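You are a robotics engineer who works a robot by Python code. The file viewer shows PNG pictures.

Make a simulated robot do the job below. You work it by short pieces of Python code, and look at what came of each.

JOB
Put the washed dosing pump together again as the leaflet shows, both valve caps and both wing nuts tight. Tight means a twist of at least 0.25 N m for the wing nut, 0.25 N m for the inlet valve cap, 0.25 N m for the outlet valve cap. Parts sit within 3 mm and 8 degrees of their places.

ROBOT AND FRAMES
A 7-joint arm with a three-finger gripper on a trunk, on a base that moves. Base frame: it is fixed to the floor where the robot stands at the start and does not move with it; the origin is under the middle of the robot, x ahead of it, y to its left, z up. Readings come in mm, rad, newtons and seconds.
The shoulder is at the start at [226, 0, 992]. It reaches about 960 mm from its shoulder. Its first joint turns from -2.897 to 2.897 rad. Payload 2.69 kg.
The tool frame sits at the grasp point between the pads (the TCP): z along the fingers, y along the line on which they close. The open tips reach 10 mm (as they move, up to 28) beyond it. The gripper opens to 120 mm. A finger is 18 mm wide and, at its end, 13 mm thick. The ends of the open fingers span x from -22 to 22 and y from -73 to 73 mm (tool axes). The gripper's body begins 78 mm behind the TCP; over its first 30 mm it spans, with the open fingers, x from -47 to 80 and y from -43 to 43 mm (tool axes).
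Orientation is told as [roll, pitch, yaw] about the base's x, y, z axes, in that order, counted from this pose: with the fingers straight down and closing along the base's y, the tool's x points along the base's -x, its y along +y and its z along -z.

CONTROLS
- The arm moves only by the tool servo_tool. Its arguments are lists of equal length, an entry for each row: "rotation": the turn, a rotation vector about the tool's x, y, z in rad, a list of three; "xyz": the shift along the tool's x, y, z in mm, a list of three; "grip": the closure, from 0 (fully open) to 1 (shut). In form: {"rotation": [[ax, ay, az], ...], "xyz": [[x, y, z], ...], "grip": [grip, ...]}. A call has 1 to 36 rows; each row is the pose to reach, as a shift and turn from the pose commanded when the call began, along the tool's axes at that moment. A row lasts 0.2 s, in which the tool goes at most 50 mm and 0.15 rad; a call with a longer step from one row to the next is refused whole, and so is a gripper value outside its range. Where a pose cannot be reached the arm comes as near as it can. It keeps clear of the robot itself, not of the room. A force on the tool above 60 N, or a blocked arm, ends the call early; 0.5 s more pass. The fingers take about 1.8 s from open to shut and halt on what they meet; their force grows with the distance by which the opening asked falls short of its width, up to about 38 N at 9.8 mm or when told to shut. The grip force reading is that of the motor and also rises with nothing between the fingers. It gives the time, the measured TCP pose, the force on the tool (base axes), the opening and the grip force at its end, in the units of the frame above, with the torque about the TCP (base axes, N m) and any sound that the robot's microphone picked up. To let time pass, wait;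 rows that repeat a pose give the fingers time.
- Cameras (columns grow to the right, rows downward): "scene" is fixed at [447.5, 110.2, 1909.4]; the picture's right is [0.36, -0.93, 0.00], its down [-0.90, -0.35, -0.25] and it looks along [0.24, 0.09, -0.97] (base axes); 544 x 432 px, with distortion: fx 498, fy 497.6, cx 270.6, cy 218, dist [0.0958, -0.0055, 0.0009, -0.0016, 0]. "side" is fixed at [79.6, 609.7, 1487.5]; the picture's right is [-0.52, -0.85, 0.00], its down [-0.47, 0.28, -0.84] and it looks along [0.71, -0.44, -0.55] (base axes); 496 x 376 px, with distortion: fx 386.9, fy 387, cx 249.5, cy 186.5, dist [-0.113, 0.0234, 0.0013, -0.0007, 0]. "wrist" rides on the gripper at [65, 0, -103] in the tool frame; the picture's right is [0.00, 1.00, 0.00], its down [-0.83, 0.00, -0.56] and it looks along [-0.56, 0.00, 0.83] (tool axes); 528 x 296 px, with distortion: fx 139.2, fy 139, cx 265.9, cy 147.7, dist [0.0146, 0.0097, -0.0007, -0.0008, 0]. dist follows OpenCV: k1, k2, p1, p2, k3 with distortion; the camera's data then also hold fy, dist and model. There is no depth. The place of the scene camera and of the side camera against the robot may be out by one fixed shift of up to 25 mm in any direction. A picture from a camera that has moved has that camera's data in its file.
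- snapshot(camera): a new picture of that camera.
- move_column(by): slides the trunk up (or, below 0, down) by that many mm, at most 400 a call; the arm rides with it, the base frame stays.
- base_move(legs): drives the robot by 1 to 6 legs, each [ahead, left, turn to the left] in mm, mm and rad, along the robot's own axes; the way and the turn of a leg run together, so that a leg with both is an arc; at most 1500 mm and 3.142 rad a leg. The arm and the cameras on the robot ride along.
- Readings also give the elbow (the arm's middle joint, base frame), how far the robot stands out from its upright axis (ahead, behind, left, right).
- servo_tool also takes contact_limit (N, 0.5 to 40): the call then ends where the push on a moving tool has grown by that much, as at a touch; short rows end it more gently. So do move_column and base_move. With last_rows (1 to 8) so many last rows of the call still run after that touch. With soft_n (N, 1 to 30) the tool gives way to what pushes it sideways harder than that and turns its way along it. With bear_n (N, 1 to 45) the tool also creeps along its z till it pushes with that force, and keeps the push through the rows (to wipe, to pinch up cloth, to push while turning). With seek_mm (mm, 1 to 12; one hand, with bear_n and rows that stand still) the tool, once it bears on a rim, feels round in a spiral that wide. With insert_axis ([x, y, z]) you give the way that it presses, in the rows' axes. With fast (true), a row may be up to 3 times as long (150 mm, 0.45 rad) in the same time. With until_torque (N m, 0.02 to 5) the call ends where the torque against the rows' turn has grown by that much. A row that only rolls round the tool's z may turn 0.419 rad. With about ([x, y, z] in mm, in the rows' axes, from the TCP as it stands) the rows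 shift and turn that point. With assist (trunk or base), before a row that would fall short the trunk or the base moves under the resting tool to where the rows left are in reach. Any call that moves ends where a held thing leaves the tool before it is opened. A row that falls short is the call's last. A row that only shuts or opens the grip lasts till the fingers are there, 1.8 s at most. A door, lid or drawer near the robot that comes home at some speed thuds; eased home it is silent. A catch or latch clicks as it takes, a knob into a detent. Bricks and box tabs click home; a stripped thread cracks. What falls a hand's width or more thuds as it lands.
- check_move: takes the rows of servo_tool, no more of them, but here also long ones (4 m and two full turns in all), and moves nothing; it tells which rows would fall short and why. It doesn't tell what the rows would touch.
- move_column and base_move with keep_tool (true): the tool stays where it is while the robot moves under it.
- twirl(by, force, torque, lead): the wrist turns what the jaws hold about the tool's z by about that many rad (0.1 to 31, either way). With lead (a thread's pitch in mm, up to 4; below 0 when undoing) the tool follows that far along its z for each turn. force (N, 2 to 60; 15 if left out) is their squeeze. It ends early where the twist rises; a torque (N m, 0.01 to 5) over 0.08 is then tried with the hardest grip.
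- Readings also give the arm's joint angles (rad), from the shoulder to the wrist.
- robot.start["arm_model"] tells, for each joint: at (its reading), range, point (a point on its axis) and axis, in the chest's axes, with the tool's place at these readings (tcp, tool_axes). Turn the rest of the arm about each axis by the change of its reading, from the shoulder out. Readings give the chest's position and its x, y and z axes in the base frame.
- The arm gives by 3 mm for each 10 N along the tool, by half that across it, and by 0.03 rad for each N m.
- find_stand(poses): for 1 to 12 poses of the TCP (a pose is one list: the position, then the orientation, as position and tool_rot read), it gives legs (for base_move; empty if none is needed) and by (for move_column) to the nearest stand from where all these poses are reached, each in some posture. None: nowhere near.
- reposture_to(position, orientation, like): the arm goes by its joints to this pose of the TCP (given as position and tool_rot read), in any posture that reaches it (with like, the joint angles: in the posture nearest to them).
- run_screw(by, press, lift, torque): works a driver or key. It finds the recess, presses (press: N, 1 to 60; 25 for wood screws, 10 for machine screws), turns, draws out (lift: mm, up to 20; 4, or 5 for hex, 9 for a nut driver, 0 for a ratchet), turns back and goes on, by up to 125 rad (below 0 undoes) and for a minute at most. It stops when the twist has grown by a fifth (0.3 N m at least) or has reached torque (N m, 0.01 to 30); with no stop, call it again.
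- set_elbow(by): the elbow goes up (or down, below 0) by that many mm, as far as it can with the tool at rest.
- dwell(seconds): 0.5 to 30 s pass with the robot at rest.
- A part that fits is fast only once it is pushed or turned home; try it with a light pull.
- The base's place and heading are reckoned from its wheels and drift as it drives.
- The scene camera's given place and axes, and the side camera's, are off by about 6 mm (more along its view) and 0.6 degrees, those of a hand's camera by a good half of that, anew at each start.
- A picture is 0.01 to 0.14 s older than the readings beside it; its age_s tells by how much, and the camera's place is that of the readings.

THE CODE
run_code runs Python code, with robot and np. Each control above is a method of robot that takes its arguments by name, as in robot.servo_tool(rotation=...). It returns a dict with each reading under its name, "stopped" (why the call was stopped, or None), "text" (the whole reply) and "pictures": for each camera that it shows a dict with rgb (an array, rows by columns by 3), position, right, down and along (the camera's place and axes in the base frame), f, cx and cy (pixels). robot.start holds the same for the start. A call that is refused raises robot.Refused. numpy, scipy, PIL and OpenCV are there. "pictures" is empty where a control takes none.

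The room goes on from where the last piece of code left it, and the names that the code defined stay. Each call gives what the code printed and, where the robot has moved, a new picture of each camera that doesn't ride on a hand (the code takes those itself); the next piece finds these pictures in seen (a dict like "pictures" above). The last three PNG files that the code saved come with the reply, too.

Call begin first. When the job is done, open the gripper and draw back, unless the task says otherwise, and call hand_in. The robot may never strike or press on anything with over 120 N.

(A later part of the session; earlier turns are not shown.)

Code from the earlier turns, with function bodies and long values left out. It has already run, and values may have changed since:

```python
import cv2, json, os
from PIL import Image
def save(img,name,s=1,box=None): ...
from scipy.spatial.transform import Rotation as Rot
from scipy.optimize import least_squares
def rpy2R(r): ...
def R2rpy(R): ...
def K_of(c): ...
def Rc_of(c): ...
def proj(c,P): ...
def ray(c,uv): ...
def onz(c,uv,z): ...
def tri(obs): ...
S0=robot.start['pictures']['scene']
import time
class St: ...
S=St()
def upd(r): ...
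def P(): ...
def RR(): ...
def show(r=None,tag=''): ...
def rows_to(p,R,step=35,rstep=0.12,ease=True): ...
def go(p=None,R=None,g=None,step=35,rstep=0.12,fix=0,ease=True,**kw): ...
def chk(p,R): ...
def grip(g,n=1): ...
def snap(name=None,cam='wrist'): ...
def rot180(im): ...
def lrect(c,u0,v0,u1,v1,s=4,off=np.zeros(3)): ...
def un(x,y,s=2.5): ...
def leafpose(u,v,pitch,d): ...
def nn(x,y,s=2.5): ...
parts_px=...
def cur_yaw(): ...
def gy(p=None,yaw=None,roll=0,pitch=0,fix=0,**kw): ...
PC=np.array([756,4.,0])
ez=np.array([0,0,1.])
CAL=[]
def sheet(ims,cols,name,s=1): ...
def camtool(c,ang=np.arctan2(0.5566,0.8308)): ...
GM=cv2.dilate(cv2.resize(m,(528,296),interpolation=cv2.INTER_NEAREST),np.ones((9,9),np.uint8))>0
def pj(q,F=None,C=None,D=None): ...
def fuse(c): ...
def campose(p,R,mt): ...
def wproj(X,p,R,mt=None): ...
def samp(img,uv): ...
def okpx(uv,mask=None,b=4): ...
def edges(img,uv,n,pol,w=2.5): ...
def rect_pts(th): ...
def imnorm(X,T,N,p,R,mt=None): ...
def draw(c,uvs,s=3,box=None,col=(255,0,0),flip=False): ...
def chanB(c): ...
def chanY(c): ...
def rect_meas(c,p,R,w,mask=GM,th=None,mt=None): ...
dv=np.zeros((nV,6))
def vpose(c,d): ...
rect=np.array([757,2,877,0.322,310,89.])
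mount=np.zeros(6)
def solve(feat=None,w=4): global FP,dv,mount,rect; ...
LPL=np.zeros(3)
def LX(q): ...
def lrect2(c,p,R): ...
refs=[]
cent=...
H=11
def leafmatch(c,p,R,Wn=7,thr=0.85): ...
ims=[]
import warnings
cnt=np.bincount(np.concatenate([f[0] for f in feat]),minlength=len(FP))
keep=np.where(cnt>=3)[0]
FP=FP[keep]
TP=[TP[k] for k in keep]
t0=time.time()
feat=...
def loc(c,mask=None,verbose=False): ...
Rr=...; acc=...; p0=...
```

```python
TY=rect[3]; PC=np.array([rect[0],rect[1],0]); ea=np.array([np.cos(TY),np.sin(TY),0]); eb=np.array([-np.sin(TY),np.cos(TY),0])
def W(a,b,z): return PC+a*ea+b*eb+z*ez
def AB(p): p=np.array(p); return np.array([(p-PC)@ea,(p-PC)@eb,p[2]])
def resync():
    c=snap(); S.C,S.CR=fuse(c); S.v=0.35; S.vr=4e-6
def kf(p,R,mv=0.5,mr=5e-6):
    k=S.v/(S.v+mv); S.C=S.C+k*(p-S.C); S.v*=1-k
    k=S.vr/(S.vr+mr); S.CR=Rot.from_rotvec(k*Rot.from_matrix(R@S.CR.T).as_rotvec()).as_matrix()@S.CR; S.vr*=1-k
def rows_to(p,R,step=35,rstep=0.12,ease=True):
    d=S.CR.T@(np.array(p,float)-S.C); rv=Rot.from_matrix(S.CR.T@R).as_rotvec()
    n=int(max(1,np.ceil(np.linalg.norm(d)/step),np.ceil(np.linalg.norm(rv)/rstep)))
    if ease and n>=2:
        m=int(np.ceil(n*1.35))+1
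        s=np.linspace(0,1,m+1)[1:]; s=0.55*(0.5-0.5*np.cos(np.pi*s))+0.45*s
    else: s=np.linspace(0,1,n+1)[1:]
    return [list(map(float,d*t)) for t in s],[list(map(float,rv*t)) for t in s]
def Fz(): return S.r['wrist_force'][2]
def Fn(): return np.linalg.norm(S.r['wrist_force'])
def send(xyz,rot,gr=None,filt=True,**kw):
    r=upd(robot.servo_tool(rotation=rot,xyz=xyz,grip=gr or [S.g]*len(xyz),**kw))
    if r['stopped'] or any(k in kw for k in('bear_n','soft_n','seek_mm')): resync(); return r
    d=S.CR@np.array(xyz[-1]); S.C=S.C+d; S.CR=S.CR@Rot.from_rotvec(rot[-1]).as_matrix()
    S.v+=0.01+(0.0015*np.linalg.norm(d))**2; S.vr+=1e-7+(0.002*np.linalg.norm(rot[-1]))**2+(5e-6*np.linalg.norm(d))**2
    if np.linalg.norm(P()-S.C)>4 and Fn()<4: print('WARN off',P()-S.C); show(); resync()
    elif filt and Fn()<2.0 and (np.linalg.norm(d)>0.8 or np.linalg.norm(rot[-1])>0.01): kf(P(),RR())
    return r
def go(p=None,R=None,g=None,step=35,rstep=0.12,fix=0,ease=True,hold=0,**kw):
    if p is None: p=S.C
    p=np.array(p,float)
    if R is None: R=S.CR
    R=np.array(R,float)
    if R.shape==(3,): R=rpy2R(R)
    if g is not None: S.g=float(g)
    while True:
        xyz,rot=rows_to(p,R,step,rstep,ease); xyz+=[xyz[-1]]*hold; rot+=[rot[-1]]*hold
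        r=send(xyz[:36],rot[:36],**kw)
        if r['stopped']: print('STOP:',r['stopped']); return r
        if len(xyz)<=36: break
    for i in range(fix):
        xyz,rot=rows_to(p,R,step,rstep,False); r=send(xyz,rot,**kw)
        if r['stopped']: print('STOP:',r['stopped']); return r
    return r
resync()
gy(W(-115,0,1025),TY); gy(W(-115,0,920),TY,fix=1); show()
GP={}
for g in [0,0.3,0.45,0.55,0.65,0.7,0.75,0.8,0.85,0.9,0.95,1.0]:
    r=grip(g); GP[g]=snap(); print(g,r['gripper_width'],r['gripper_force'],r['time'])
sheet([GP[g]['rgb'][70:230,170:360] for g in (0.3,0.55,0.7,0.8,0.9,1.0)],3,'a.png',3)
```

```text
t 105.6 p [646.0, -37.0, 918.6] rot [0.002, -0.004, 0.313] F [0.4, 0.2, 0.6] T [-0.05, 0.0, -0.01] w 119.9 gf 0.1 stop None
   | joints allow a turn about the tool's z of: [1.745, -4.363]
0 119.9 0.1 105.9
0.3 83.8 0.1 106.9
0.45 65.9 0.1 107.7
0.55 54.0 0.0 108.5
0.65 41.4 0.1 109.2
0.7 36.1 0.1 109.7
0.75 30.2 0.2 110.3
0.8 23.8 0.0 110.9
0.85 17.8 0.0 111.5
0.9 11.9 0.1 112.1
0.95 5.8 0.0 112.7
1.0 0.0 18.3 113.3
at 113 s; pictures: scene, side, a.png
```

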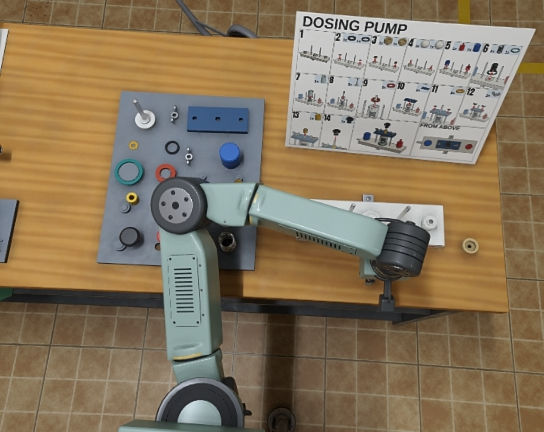

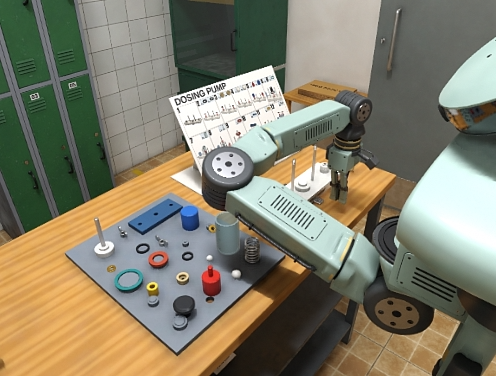

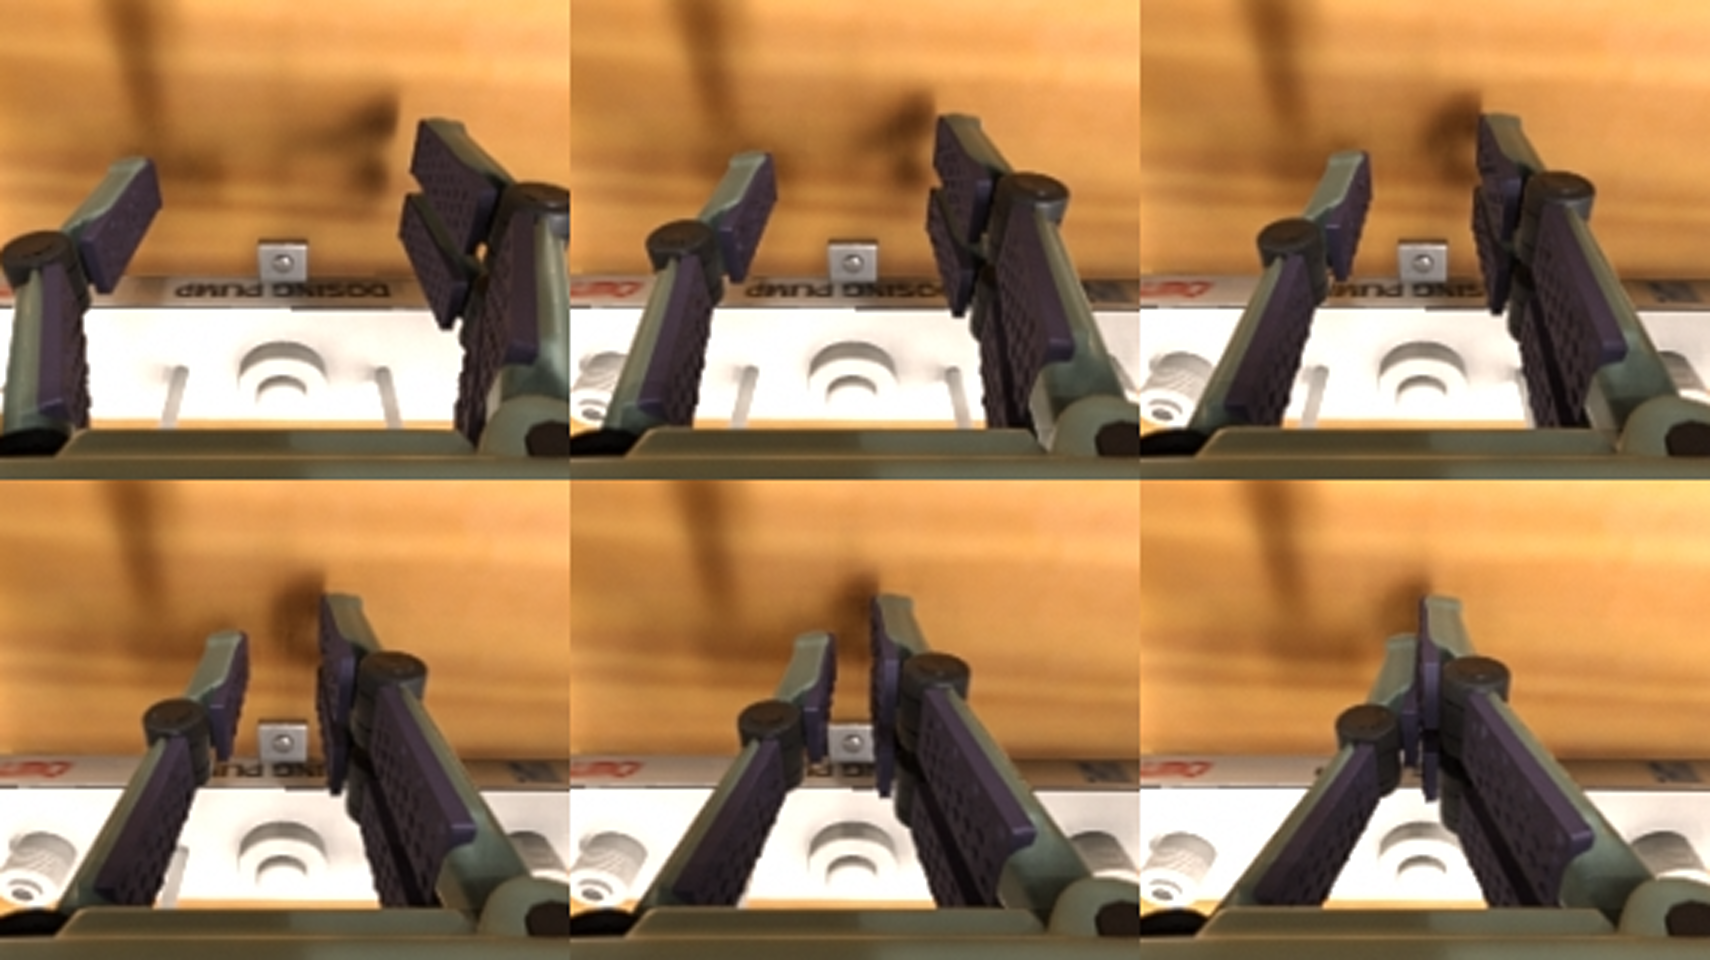

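```python
def gw(w): return float(np.clip(1-w/120,0,1))
def setw(w,n=1): return grip(gw(w),n)
def touch(dist,limit=2.5,step=0.8,dirv=(0,0,-1),**kw):
    d=S.CR.T@np.array(dirv,float); left=dist
    while left>1e-6:
        n=int(min(36,np.ceil(left/step))); L=min(left,n*step)
        r=send([list(map(float,d*L*(i+1)/n)) for i in range(n)],[[0,0,0]]*n,contact_limit=limit,filt=False,**kw); left-=L
        if r['stopped']: return True
    return False
def meanF(s=0.6):
    r=upd(robot.dwell(seconds=s)); return np.array(r['wrist_force'])
TT={}
setw(6); go(W(-115,0,898))
for w in (6,15,25,35,50,70,120):
    setw(w); 
    if w==120: go(W(-115,0,882))
    hit=touch(20); c=snap(); p,R=fuse(c); F=meanF()
    TT[w]=p[2]; print(w,hit,S.r['stopped'],'z',p[2],P()[2],'F',F)
    go(W(-115,0,max(p[2]+4.5,896)),[0,0,TY])
show()
```

```text
6 True None z 886.6841264712061 886.1 F [-0.8 -0.3 -0.5]
15 True None z 888.0478779101907 888.0 F [-0.3  0.6  1. ]
25 True None z 888.1489778943635 888.3 F [0.  0.7 0.4]
35 True None z 888.6626766384502 888.8 F [-0.8  0.3 -0.5]
50 True None z 887.3759780083169 887.4 F [ 0.1 -0.8  0.4]
70 True None z 885.1633143304022 885.3 F [ 0.2 -0.2  1.2]
120 True None z 870.3739211093615 870.7 F [ 0.5  0.6 -0.9]
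 t 151.5 p [647.6, -34.9, 896.5] rot [0.005, -0.001, 0.316] F [0.8, -0.4, -0.6] T [0.04, 0.02, 0.01] w 119.1 gf 0.0 stop None
   | joints allow a turn about the tool's z of: [1.745, -4.363]
at 151 s; pictures: scene, side
```

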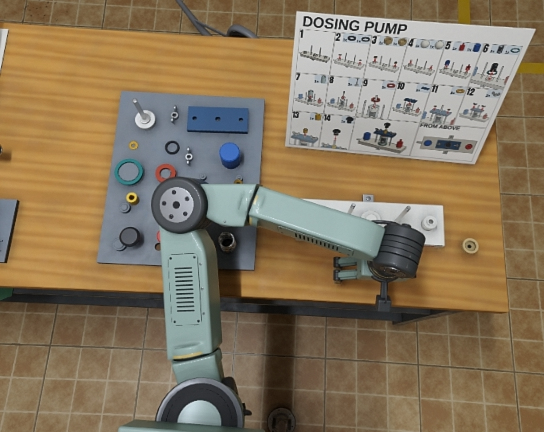

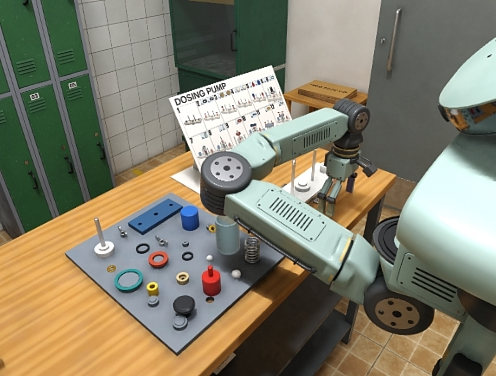

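```python
ZT=860.4
def tip(w): return float(np.interp(w,[0,6,15,25,35,50,70,120],[26.0,26.6,27.4,27.9,28.1,27.2,24.8,10]))
go(W(-115,0,1040)); 
for n,uv in parts_px.items(): print(n,AB(onz(S0,uv,885)+[-9,-11,-14]).round(0),end='; ')
print()
MV=[]
gy(W(-60,300,1040),TY)
for (a,b) in [(-40,330),(70,330),(190,330),(190,430),(190,510),(80,510),(80,420),(-30,420),(-30,510)]:
    r=gy(W(a,b,1000),TY,hold=1)
    if r['stopped']: break
    c=snap(); c['p0'],c['R0']=fuse(c); MV.append(c); print(AB(c['p0']),S.r['elbow'])
def ortho(c,a0,a1,b0,b1,z,s=3,p=None,R=None):
    if p is None: p,R=(c['p'],c['Rr']) if 'p' in c else fuse(c)
    aa,bb=np.meshgrid(np.arange(a1,a0,-1/s),np.arange(b1,b0,-1/s),indexing='ij')
    X=PC+aa[...,None]*ea+bb[...,None]*eb+z*ez
    uv=wproj(X.reshape(-1,3),p,R).reshape(aa.shape+(2,)).astype(np.float32)
    return cv2.remap(c['rgb'],uv[...,0],uv[...,1],cv2.INTER_CUBIC)
sheet([rot180(MV[i]['rgb'][0:200,80:450]) for i in (0,1,2,4,5,8)],2,'a.png',2)
```

```text
piston [208. 501. 871.]; wn1 [222. 439. 871.]; plate [219. 340. 871.]; washA [145. 520. 871.]; oringL [146. 435. 871.]; wn2 [127. 396. 871.]; blue [123. 306. 871.]; teal [ 84. 521. 871.]; redring [ 85. 442. 871.]; washB [ 69. 284. 871.]; oringS [ 47. 384. 871.]; yellow [ 22. 507. 871.]; seatS [  4. 441. 871.]; ballS [  4. 363. 871.]; glass [ -2. 305. 871.]; knob [-63. 498. 871.]; red [-61. 421. 871.]; ballL [-74. 363. 871.]; spring [-68. 293. 871.]; seatL [ -38. -206.  871.]; edge1 [-161.  344.  871.]; edge2 [-166. -257.  871.]; 
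[ -40.196  329.652 1000.121] [335.5, 500.5, 1119.6]
[  70.109  330.307 1000.285] [407.4, 476.6, 1129.1]
[ 188.911  330.567 1001.711] [497.9, 435.0, 1121.5]
[189.668 430.456 999.883] [463.6, 462.3, 1116.4]
[188.917 509.074 999.116] [445.6, 470.6, 1113.4]
[ 81.134 510.045 999.415] [336.3, 501.4, 1113.6]
[  79.757  418.737 1000.674] [365.0, 493.1, 1121.7]
[-29.618 418.787 998.831] [272.4, 499.7, 1114.6]
[-28.807 508.913 998.548] [230.9, 499.2, 1111.4]
at 172 s; pictures: scene, side, a.png
```

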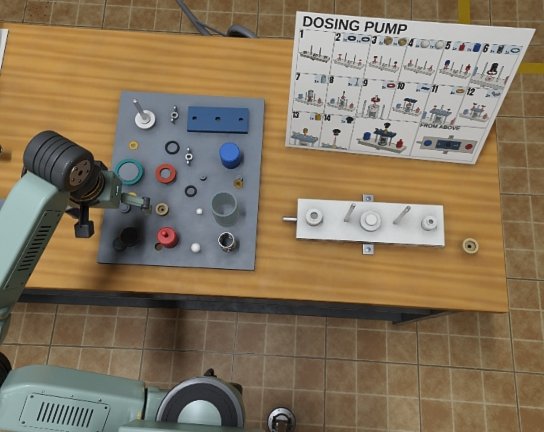

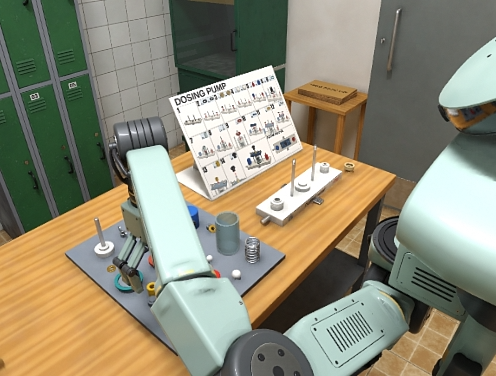

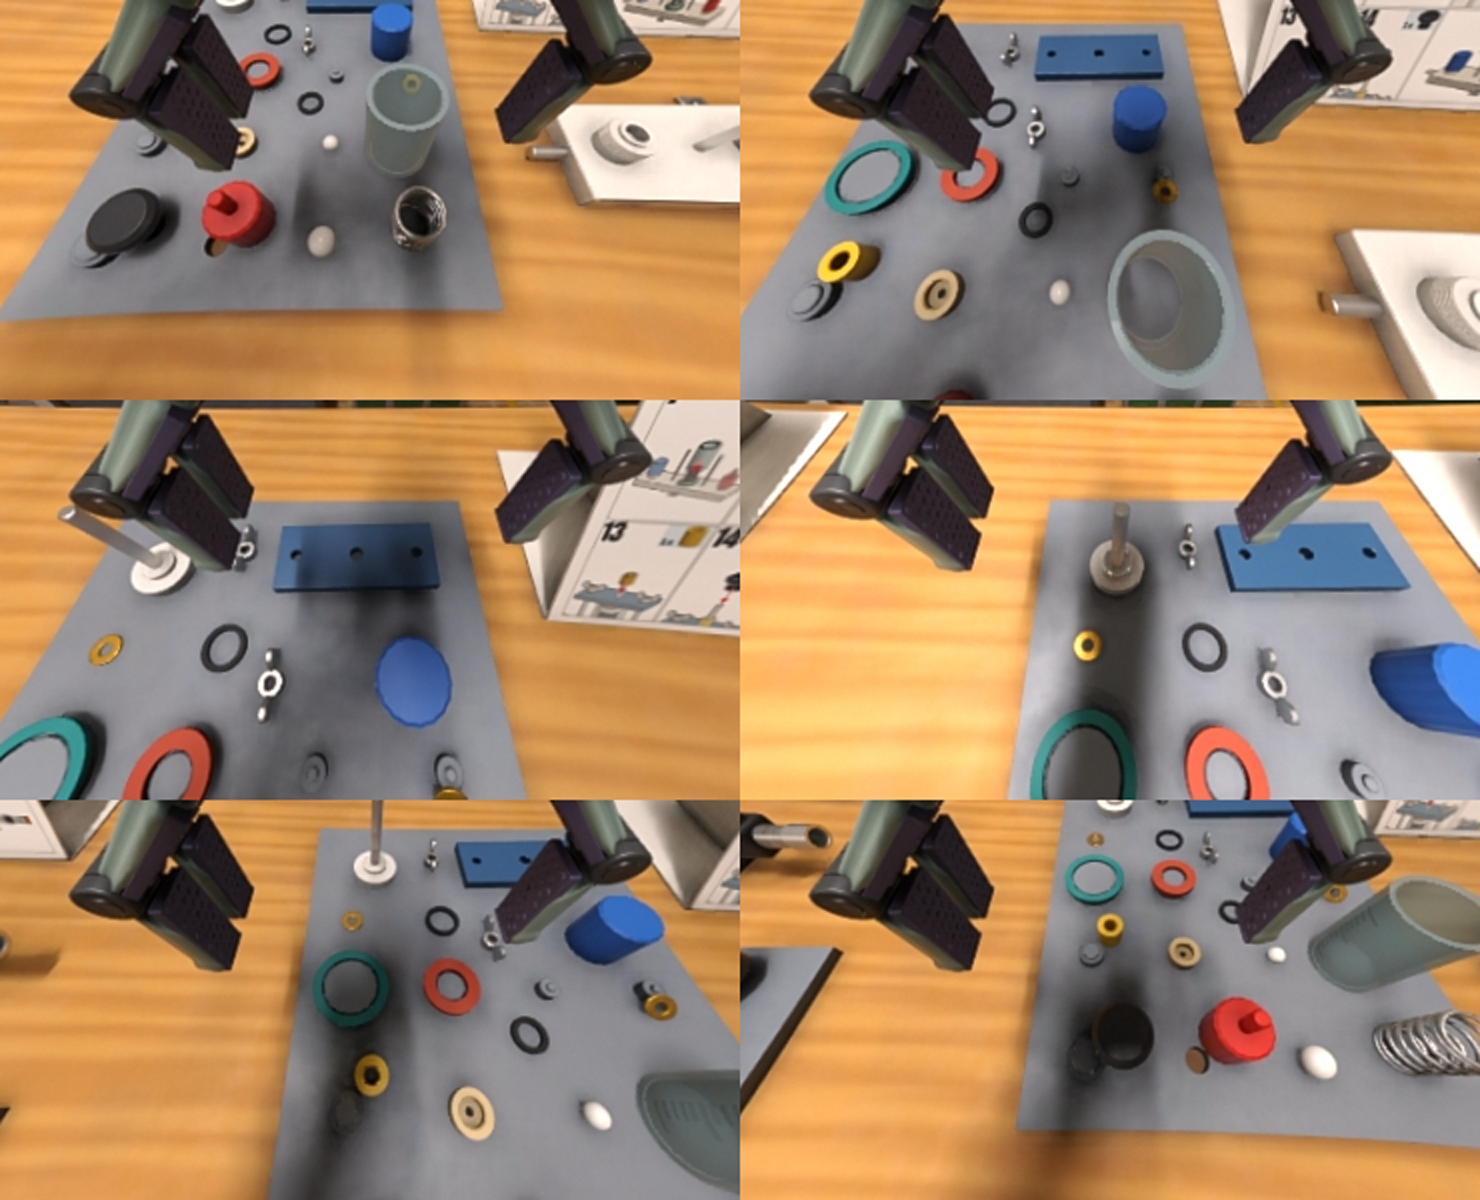

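```python
I3=np.eye(3);Z3=np.zeros(3)
def toolplane(c,x,y0=-100,y1=100,z0=-85,z1=40,s=3,grid=True):
    zz,yy=np.meshgrid(np.arange(z0,z1,1/s),np.arange(y0,y1,1/s),indexing='ij')
    X=np.c_[np.full(zz.size,x),yy.ravel(),zz.ravel()]
    uv=wproj(X,Z3,I3).reshape(zz.shape+(2,)).astype(np.float32)
    im=cv2.remap(c['rgb'],uv[...,0],uv[...,1],cv2.INTER_CUBIC)
    im=(255*(im/255.)**0.7).astype(np.uint8)
    if grid:
        o=im.copy()
        for y in range(int(np.ceil(y0/10))*10,y1,10): cv2.line(o,(int((y-y0)*s),0),(int((y-y0)*s),9999),(255,0,0) if y==0 else (0,255,255),1)
        for z in range(int(np.ceil(z0/10))*10,z1,10): cv2.line(o,(0,int((z-z0)*s)),(9999,int((z-z0)*s)),(255,0,0) if z==0 else (0,255,255),1)
        im=cv2.addWeighted(im,0.65,o,0.35,0)
    return im
sheet([toolplane(GP[g],22,-10,100,-85,40,4) for g in (0,0.55,0.8,1.0)]+[toolplane(GP[g],9,-100,10,-85,40,4) for g in (0,0.55,0.8,1.0)],4,'a.png')
```

```text
at 172 s; pictures: a.png
```

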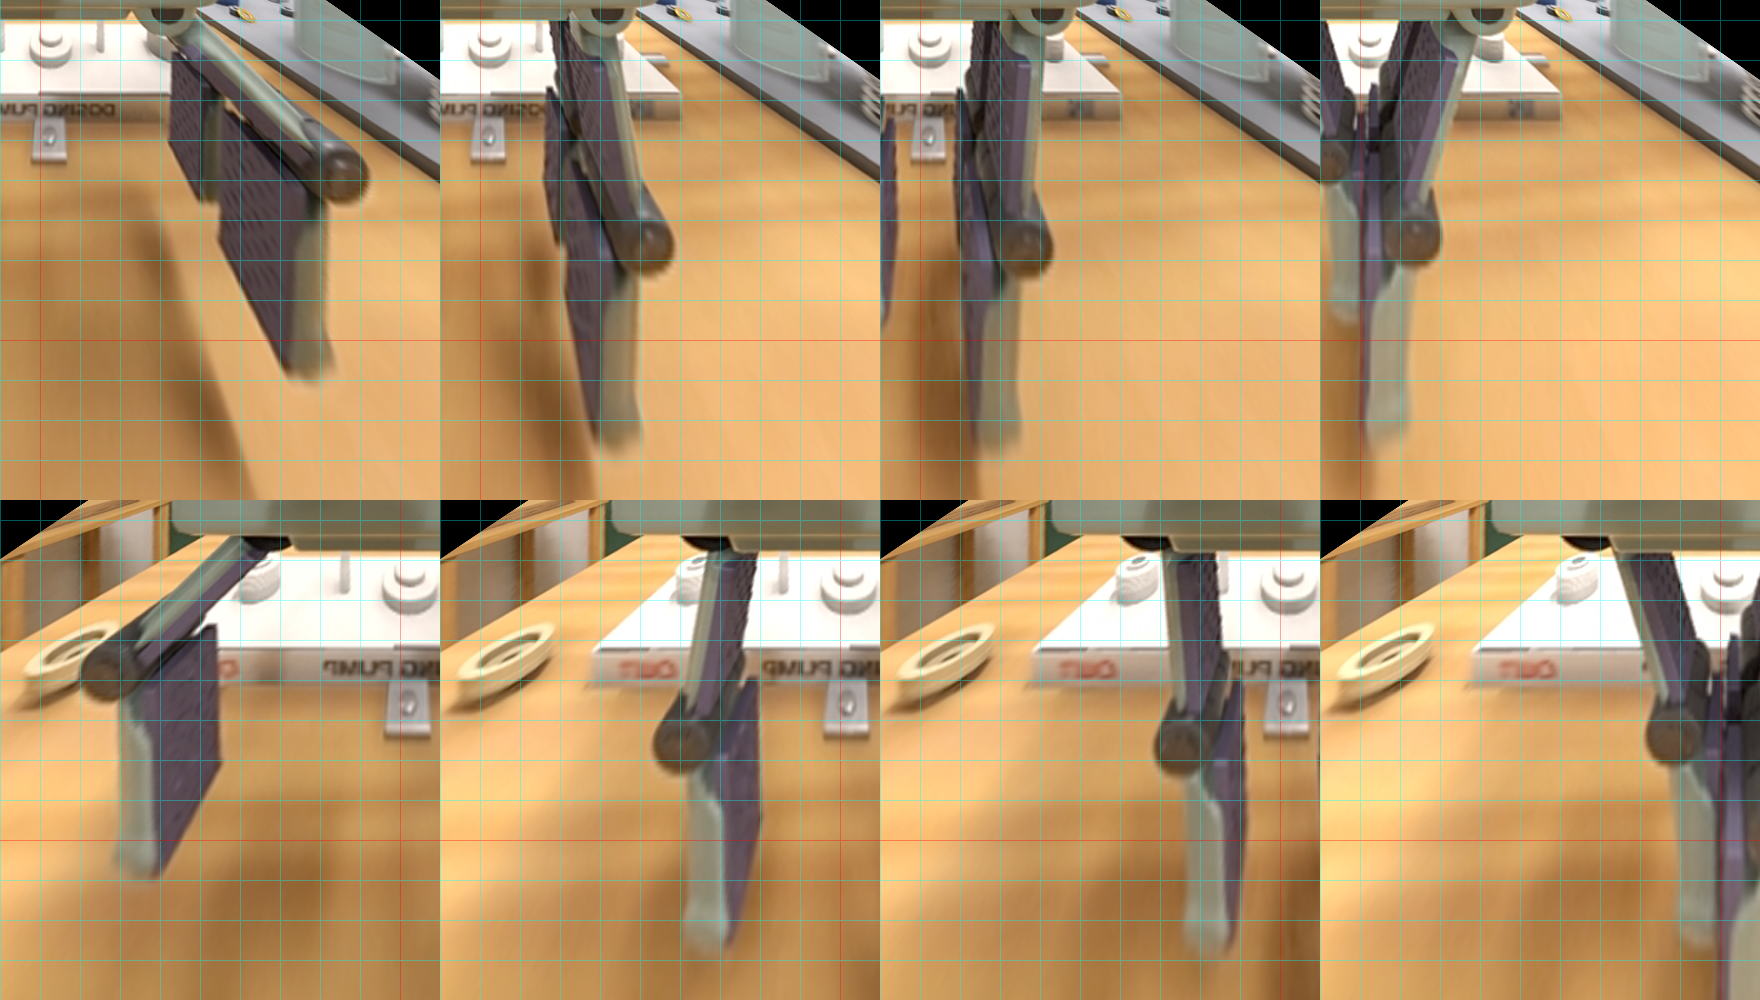

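```python
def padplane(c,y,s=8):
    zz,xx=np.meshgrid(np.arange(-35,30,1/s),np.arange(-30,30,1/s),indexing='ij')
    X=np.c_[xx.ravel(),np.full(zz.size,y),zz.ravel()]
    uv=wproj(X,Z3,I3).reshape(zz.shape+(2,)).astype(np.float32)
    im=cv2.remap(c['rgb'],uv[...,0],uv[...,1],cv2.INTER_CUBIC); im=(255*(im/255.)**0.55).astype(np.uint8)
    for x in range(-30,30,2): cv2.line(im,(int((x+30)*s),0),(int((x+30)*s),30 if x%10==0 else 12),(255,0,0),1)
    return im
sheet([padplane(GP[0],60),padplane(GP[0.3],42),padplane(GP[0],-60)],3,'b.png')
def gmask(w):
    # rough mask of the gripper at opening w
    m=np.zeros((296,528),np.uint8); t=tip(w); h=w/2
    def hull(pts): cv2.fillConvexPoly(m,cv2.convexHull(np.round(wproj(np.array(pts,float),Z3,I3)).astype(np.int32)),1)
    for sg,xs in((1,(-22,23)),(-1,(-9,10))):
        hull([(x,sg*y,z) for x in xs for y in(h,h+13) for z in(t,t-45)])
        hull([(x,sg*y,z) for x in xs for y in(h+5,h+22) for z in(t-43,t-60)]+[(x,sg*y,-80) for x in xs for y in(20,40)])
    m[208:]=1
    return cv2.dilate(m,np.ones((7,7),np.uint8))>0
def look(a,b,z,yaw=None,pitch=0,roll=0,pump=False,name=None):
    r=gy(W(a,b,z),TY if yaw is None else yaw,roll,pitch,hold=1)
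    assert not r['stopped']
    return shot(pump,name)
def shot(pump=False,name=None):
    c=snap(name); c['mask']=gmask(c['w'])
    if pump: loc(c,c['mask'])
    else:
        p,R=fuse(c); c['p']=(p+S.C)/2 if Fn()<2.5 else p; c['Rr']=R
    return c
go(W(-30,500,1045)); gy(W(0,122,1045),TY,g=gw(64))
NL=[look(0,122,960,pump=True),look(0,122,940,pump=True),look(45,122,940,pump=True),look(-35,122,940,pump=True),look(10,150,940,pump=True)]
go(W(0,125,1045)); go(W(0,-122,1045))
NR=[look(0,-122,960,pump=True),look(0,-122,940,pump=True),look(45,-122,940,pump=True),look(-35,-122,940,pump=True),look(10,-150,940,pump=True)]
show()
sheet([ortho(c,-28,28,92,148,902,6) for c in NL]+[ortho(c,-28,28,-148,-92,902,6) for c in NR],5,'a.png')
```

```text
t 194.1 p [811.5, -141.1, 938.2] rot [0.002, -0.001, 0.312] F [-0.4, -0.1, 0.0] T [0.0, -0.01, 0.01] w 64.0 gf 0.1 stop None
   | joints allow a turn about the tool's z of: [1.222, -4.712]
at 194 s; pictures: scene, side, b.png, a.png
```

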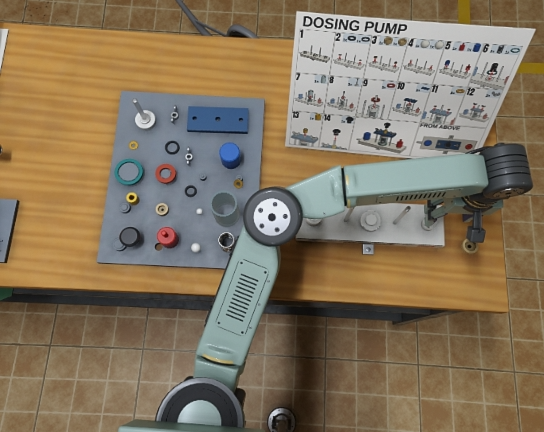

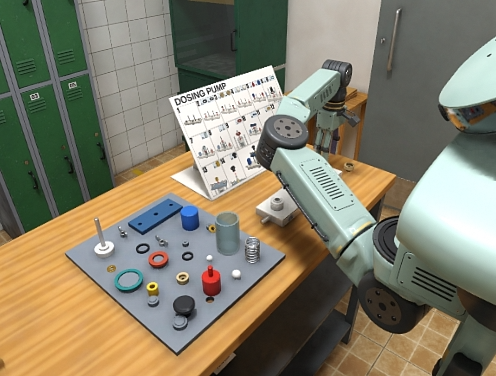

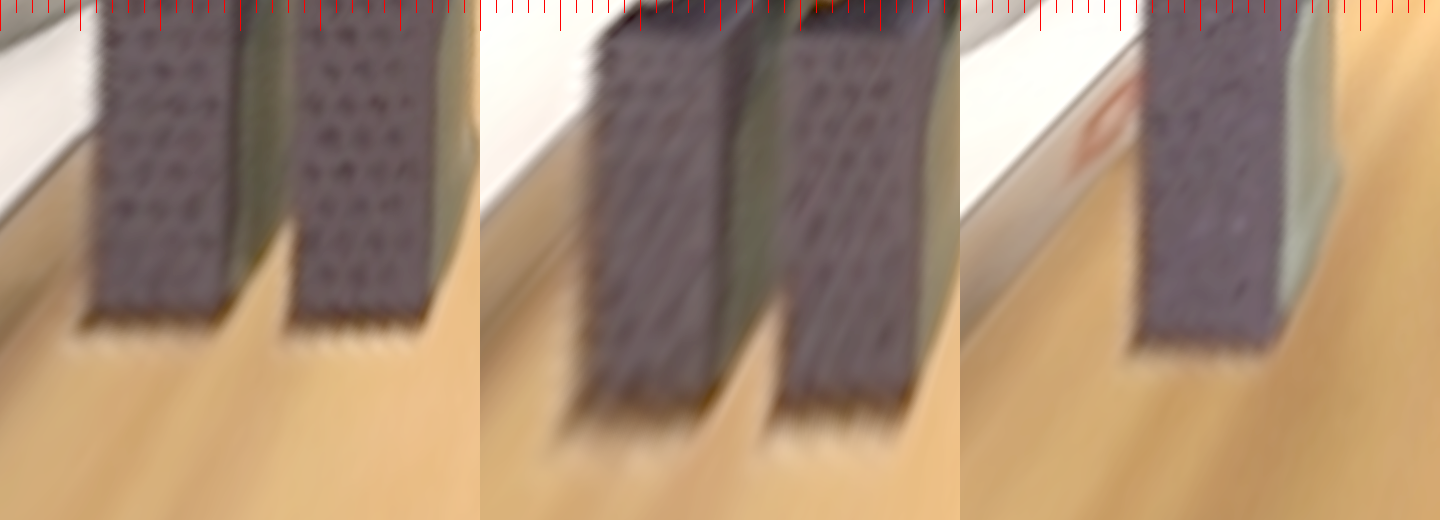

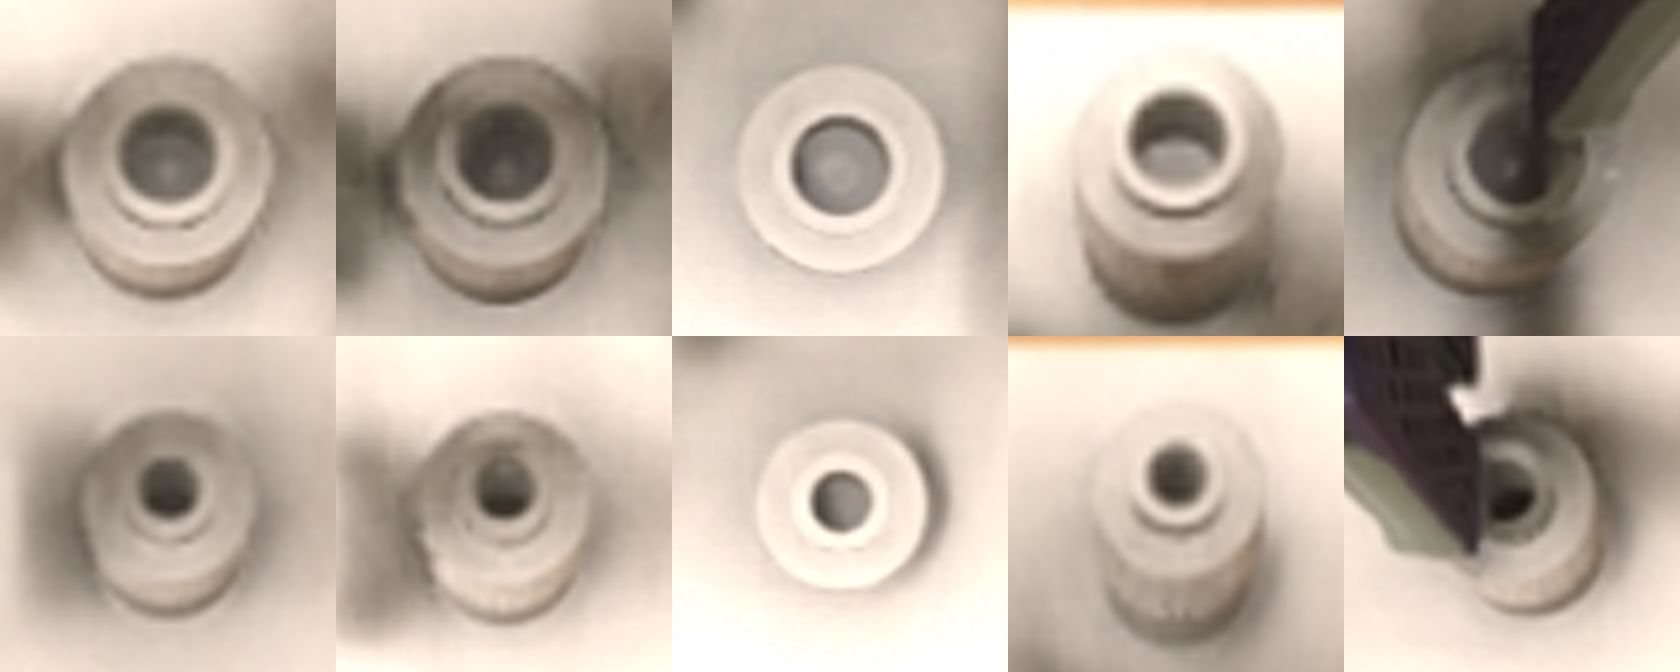

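```python
def circ(a,b,z,r,n=48,tilt=(0,0)):
    t=np.linspace(0,2*np.pi,n,endpoint=False)
    N=np.cos(t)[:,None]*ea+np.sin(t)[:,None]*eb; T=-np.sin(t)[:,None]*ea+np.cos(t)[:,None]*eb
    X=W(a,b,z)+r*N; X[:,2]+=r*(np.cos(t)*tilt[0]+np.sin(t)*tilt[1])
    return X,T,N
def vp(c): return (c['p'],c['Rr']) if 'p' in c else fuse(c)
def fitc(views,x0,img=chanY,pol=0,free=(0,1,2,3),sel='all',ws=(2.5,1.5,1.0),smin=5,verbose=True,n=48):
    # circle (a,b,z,r); sel: all / far / near half as seen from camera
    x=np.array(x0,float); free=list(free)
    for w in ws:
        ms=[]
        for c in views:
            p,R=vp(c); X,T,N=circ(*x,n=n); uv,nn_=imnorm(X,T,N,p,R); m_,s=edges(img(c),uv,nn_,pol,w)
            o,_=campose(p,R,mount); dd=((o-X)*N).sum(1)
            ok=okpx(uv,c.get('mask',GM))&(s>smin)
            if sel=='far': ok&=dd<0
            if sel=='near': ok&=dd>0
            ms.append((np.where(ok)[0],m_[ok],nn_[ok],p,R))
        def f(y):
            xx=x.copy(); xx[free]=y; X=circ(*xx,n=n)[0]
            return np.concatenate([((wproj(X[k],p,R)-m_)*nn_).sum(1) for k,m_,nn_,p,R in ms if len(k)]+[(y-np.array(x0)[free])*0.02])
        s=least_squares(f,x[free],loss='soft_l1',f_scale=0.25); x[free]=s.x
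    if verbose: print('fit',x.round(2),'n',len(s.fun),'med',np.median(np.abs(s.fun)).round(2))
    return x
nlb=fitc(NL[:4],[0,120,907,8],pol=1); nlo=fitc(NL[:4],[0,120,902,17]); 
nrb=fitc(NR[:4],[0,-120,907,5],pol=1); nro=fitc(NR[:4],[0,-120,902,14])
for c in NL[:4]: fitc([c],nlb,pol=1,free=(0,1,3))
for c in NR[:4]: fitc([c],nrb,pol=1,free=(0,1,3))
fitc(NL[:4],[nlb[0],nlb[1],nlb[2],10.5],pol=-1,sel='near',free=(3,),ws=(1,1))
fitc(NR[:4],[nrb[0],nrb[1],nrb[2],7.5],pol=-1,sel='near',free=(3,),ws=(1,1))
```

```text
fit [ -0.58 120.18 909.02   7.86] n 196 med 0.08
fit [ -0.58 120.19 906.13  16.78] n 187 med 0.2
fit [  -0.52 -120.12  909.21    4.82] n 196 med 0.08
fit [  -0.63 -120.21  906.4    13.82] n 178 med 0.18
fit [ -0.64 120.32 909.02   7.8 ] n 51 med 0.04
fit [ -0.67 120.14 909.02   7.83] n 51 med 0.07
fit [ -0.54 120.21 909.02   7.93] n 51 med 0.03
fit [ -0.49 120.02 909.02   7.77] n 51 med 0.05
fit [  -0.33 -120.09  909.21    4.76] n 51 med 0.05
fit [  -0.71 -120.07  909.21    4.84] n 51 med 0.07
fit [  -0.53 -120.16  909.21    4.86] n 51 med 0.04
fit [  -0.5  -120.11  909.21    4.77] n 51 med 0.04
fit [ -0.58 120.18 909.02  10.54] n 80 med 0.13
fit [  -0.52 -120.12  909.21    7.47] n 81 med 0.18
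at 194 s; pictures: none, as the robot has not moved
```

```python
go(W(0,-140,1045)); go(W(146,435,1045),g=gw(64))
OL=[look(146,435,935),look(185,430,935),look(115,435,935),look(146,435,920)]
go(W(100,420,960))
OS=[look(47,390,935),look(90,390,935),look(25,395,940),look(47,390,920)]
sheet([ortho(c,116,176,405,465,872,6) for c in OL]+[ortho(c,17,77,354,414,872,6) for c in OS],4,'a.png')
```

```text
at 213 s; pictures: scene, side, a.png
```

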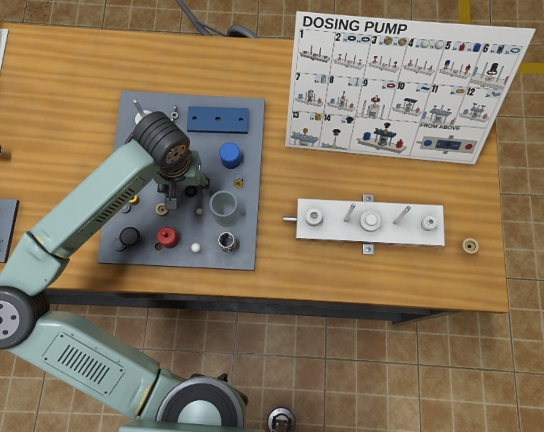

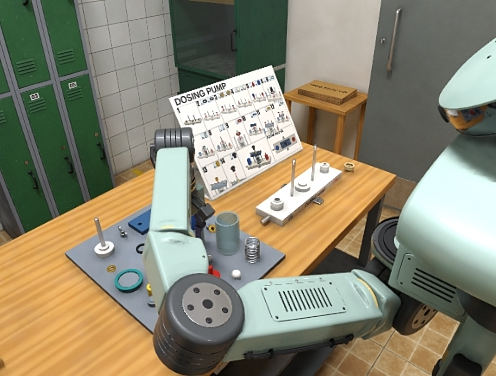

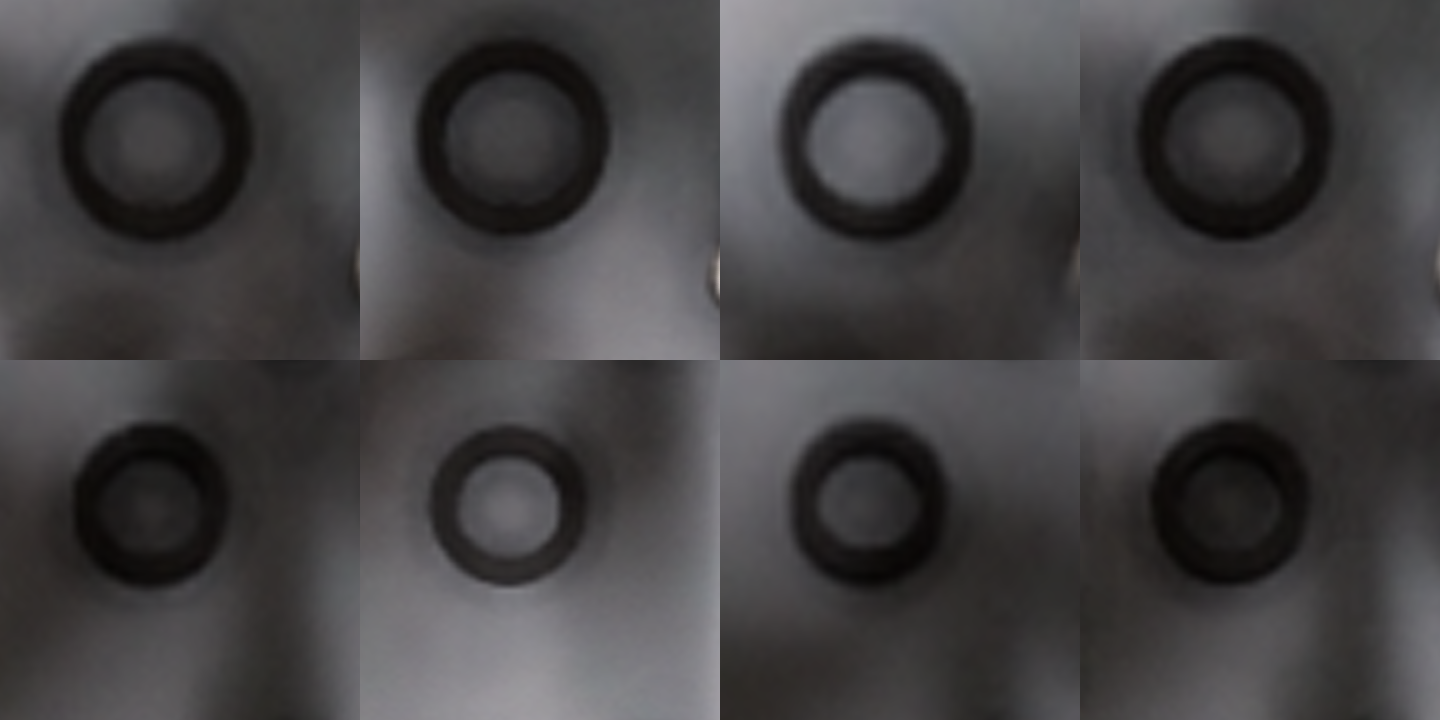

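```python
def chanL(c):
    if 'L' not in c: c['L']=60*np.log(chanY(c)+12)
    return c['L']
def fitm(views,x0,model,free=None,ws=(2.5,1.5,1.0),smin=4,verbose=True,n=48,prior=0.02):
    # model(x)-> list of (a,b,z,r,sel,pol,img[,tilt])
    x=np.array(x0,float); free=list(range(len(x))) if free is None else list(free)
    def cc(e): return circ(*e[:4],n=n,tilt=e[7] if len(e)>7 else (0,0))
    for w in ws:
        ms=[]
        for c in views:
            p,R=vp(c); o,_=campose(p,R,mount)
            for j,e in enumerate(model(x)):
                X,T,N=cc(e); uv,nn_=imnorm(X,T,N,p,R); m_,s=edges(e[6](c),uv,nn_,e[5],w)
                dd=((o-X)*N).sum(1); ok=okpx(uv,c.get('mask',GM))&(s>smin)
                if e[4]=='far': ok&=dd<0
                if e[4]=='near': ok&=dd>0
                if ok.any(): ms.append((j,np.where(ok)[0],m_[ok],nn_[ok],p,R))
        def f(y):
            xx=x.copy(); xx[free]=y; Xs=[cc(e)[0] for e in model(xx)]
            return np.concatenate([((wproj(Xs[j][k],p,R)-m_)*nn_).sum(1) for j,k,m_,nn_,p,R in ms]+[(y-np.array(x0)[free])*prior])
        s=least_squares(f,x[free],loss='soft_l1',f_scale=0.25); x[free]=s.x
    if verbose: print('fit',x.round(2),'n',len(s.fun),'med',np.median(np.abs(s.fun)).round(2))
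    return x
def ringm(img,pol): # x: a,b,z0,h,ro,ri ; pol=+1 dark ring on bright ground
    return lambda x:[(x[0],x[1],x[2]+x[3],x[4],'far',pol,img),(x[0],x[1],x[2],x[4],'near',pol,img),(x[0],x[1],x[2],x[5],'far',-pol,img),(x[0],x[1],x[2]+x[3],x[5],'near',-pol,img)]
ol=fitm(OL,[153,439,870,3.5,16,11.5],ringm(chanL,1)); os_=fitm(OS,[53,389,870,3.5,13,8.5],ringm(chanL,1))
for c in OL: fitm([c],ol,ringm(chanL,1),free=(0,1))
for c in OS: fitm([c],os_,ringm(chanL,1),free=(0,1))
print(S.r['elbow'])
setw(40); go(W(os_[0],os_[1],908),fix=1); c=shot(); fitm([c],os_,ringm(chanL,1),free=(0,1))
hit=touch(14); print(hit,S.C[2]-tip(40),P()[2]-tip(40)); show()
c=shot(); save(c['rgb'][70:200,190:340],'a.png',5)
```

```text
fit [153.09 439.31 869.39   3.19  16.    11.75] n 389 med 0.13
fit [ 52.4  389.19 871.35   3.49  12.81   8.55] n 390 med 0.11
fit [152.77 439.24 869.39   3.19  16.    11.75] n 98 med 0.09
fit [153.14 439.57 869.39   3.19  16.    11.75] n 97 med 0.08
fit [153.11 439.07 869.39   3.19  16.    11.75] n 98 med 0.07
fit [153.24 439.23 869.39   3.19  16.    11.75] n 98 med 0.08
fit [ 52.12 389.02 871.35   3.49  12.81   8.55] n 98 med 0.09
fit [ 52.42 389.29 871.35   3.49  12.81   8.55] n 98 med 0.08
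fit [ 52.53 389.37 871.35   3.49  12.81   8.55] n 98 med 0.07
fit [ 52.49 389.04 871.35   3.49  12.81   8.55] n 98 med 0.1
[345.8, 507.1, 1093.7]
fit [ 52.66 389.17 871.35   3.49  12.81   8.55] n 96 med 0.09
True 872.4491079286909 872.5
 t 217.4 p [686.1, 383.0, 900.3] rot [0.0, -0.001, 0.318] F [-0.1, -0.1, -0.3] T [0.01, -0.01, 0.04] w 39.8 gf 0.1 stop stopped in row 12: the force on the tool changed by as much as was asked; the commanded pose now lies on the row's line, as far along as the tool got
   | joints allow a turn about the tool's z of: [0.698, -2.094]
   | stopped in row 12: the force on the tool changed by as much as was asked; the commanded pose now lies on the row's line, as far along as the tool got
at 217 s; pictures: scene, side, a.png
```

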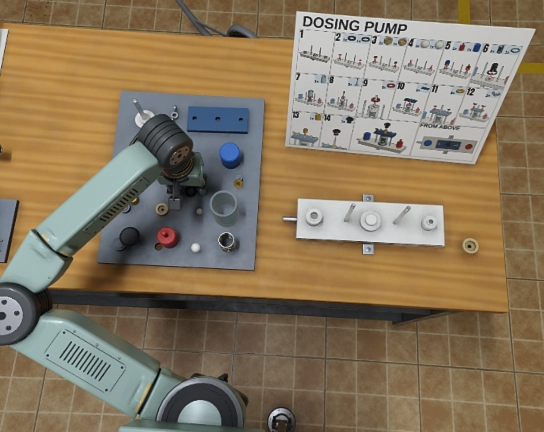

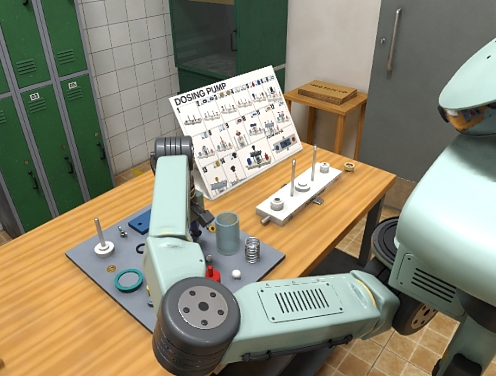

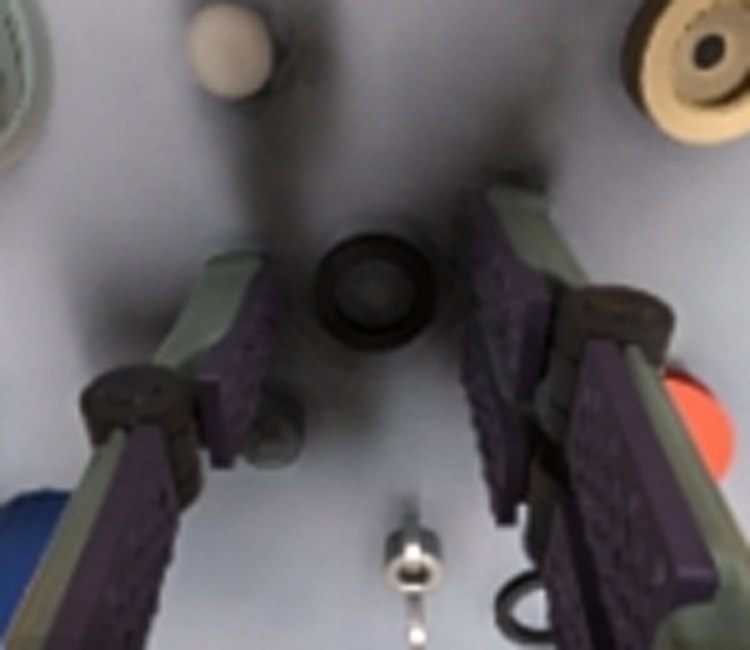

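```python
ZM=872.4
def up(d,**kw): return go(S.C+ez*d,**kw)
go(W(os_[0],os_[1]-0.6,S.C[2]+0.3),[0,0,TY])
setw(31); show(); setw(21.5,2); show()
up(6,step=2); show()
up(30); c=shot(name='oS_held'); show()
def crop(c,name=None,s=6,box=(215,85,315,175),g=0.7,pts=None):
    im=draw(c,pts if pts is not None else [],s,box); im=(255*(im/255.)**g).astype(np.uint8)
    if name: Image.fromarray(im).save(name)
    return im
crop(c,'a.png');
```

```text
t 218.6 p [686.3, 386.6, 901.1] rot [-0.002, 0.0, 0.306] F [0.3, -0.6, 0.0] T [0.0, 0.02, -0.02] w 30.9 gf 0.0 stop None
   | mean force: [-0.21, -0.04, -0.15]
   | joints allow a turn about the tool's z of: [0.524, -2.094]
 t 219.4 p [686.3, 386.6, 901.3] rot [-0.002, 0.0, 0.306] F [-0.3, -0.1, 0.5] T [0.01, -0.03, 0.0] w 24.8 gf 7.9 stop None
   | mean force: [-0.08, -0.28, 0.42]
   | joints allow a turn about the tool's z of: [0.524, -2.094]
 t 220.9 p [686.2, 387.5, 906.7] rot [-0.002, 0.0, 0.308] F [-0.5, 0.2, 0.7] T [-0.04, -0.02, 0.01] w 24.8 gf 8.8 stop None
   | joints allow a turn about the tool's z of: [0.524, -1.92]
 t 221.6 p [685.5, 385.7, 937.2] rot [-0.002, 0.0, 0.308] F [0.1, 0.8, -1.0] T [0.01, -0.01, 0.0] w 24.8 gf 8.0 stop None
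   | joints allow a turn about the tool's z of: [0.524, -1.571]
at 222 s; pictures: scene, side, a.png
```

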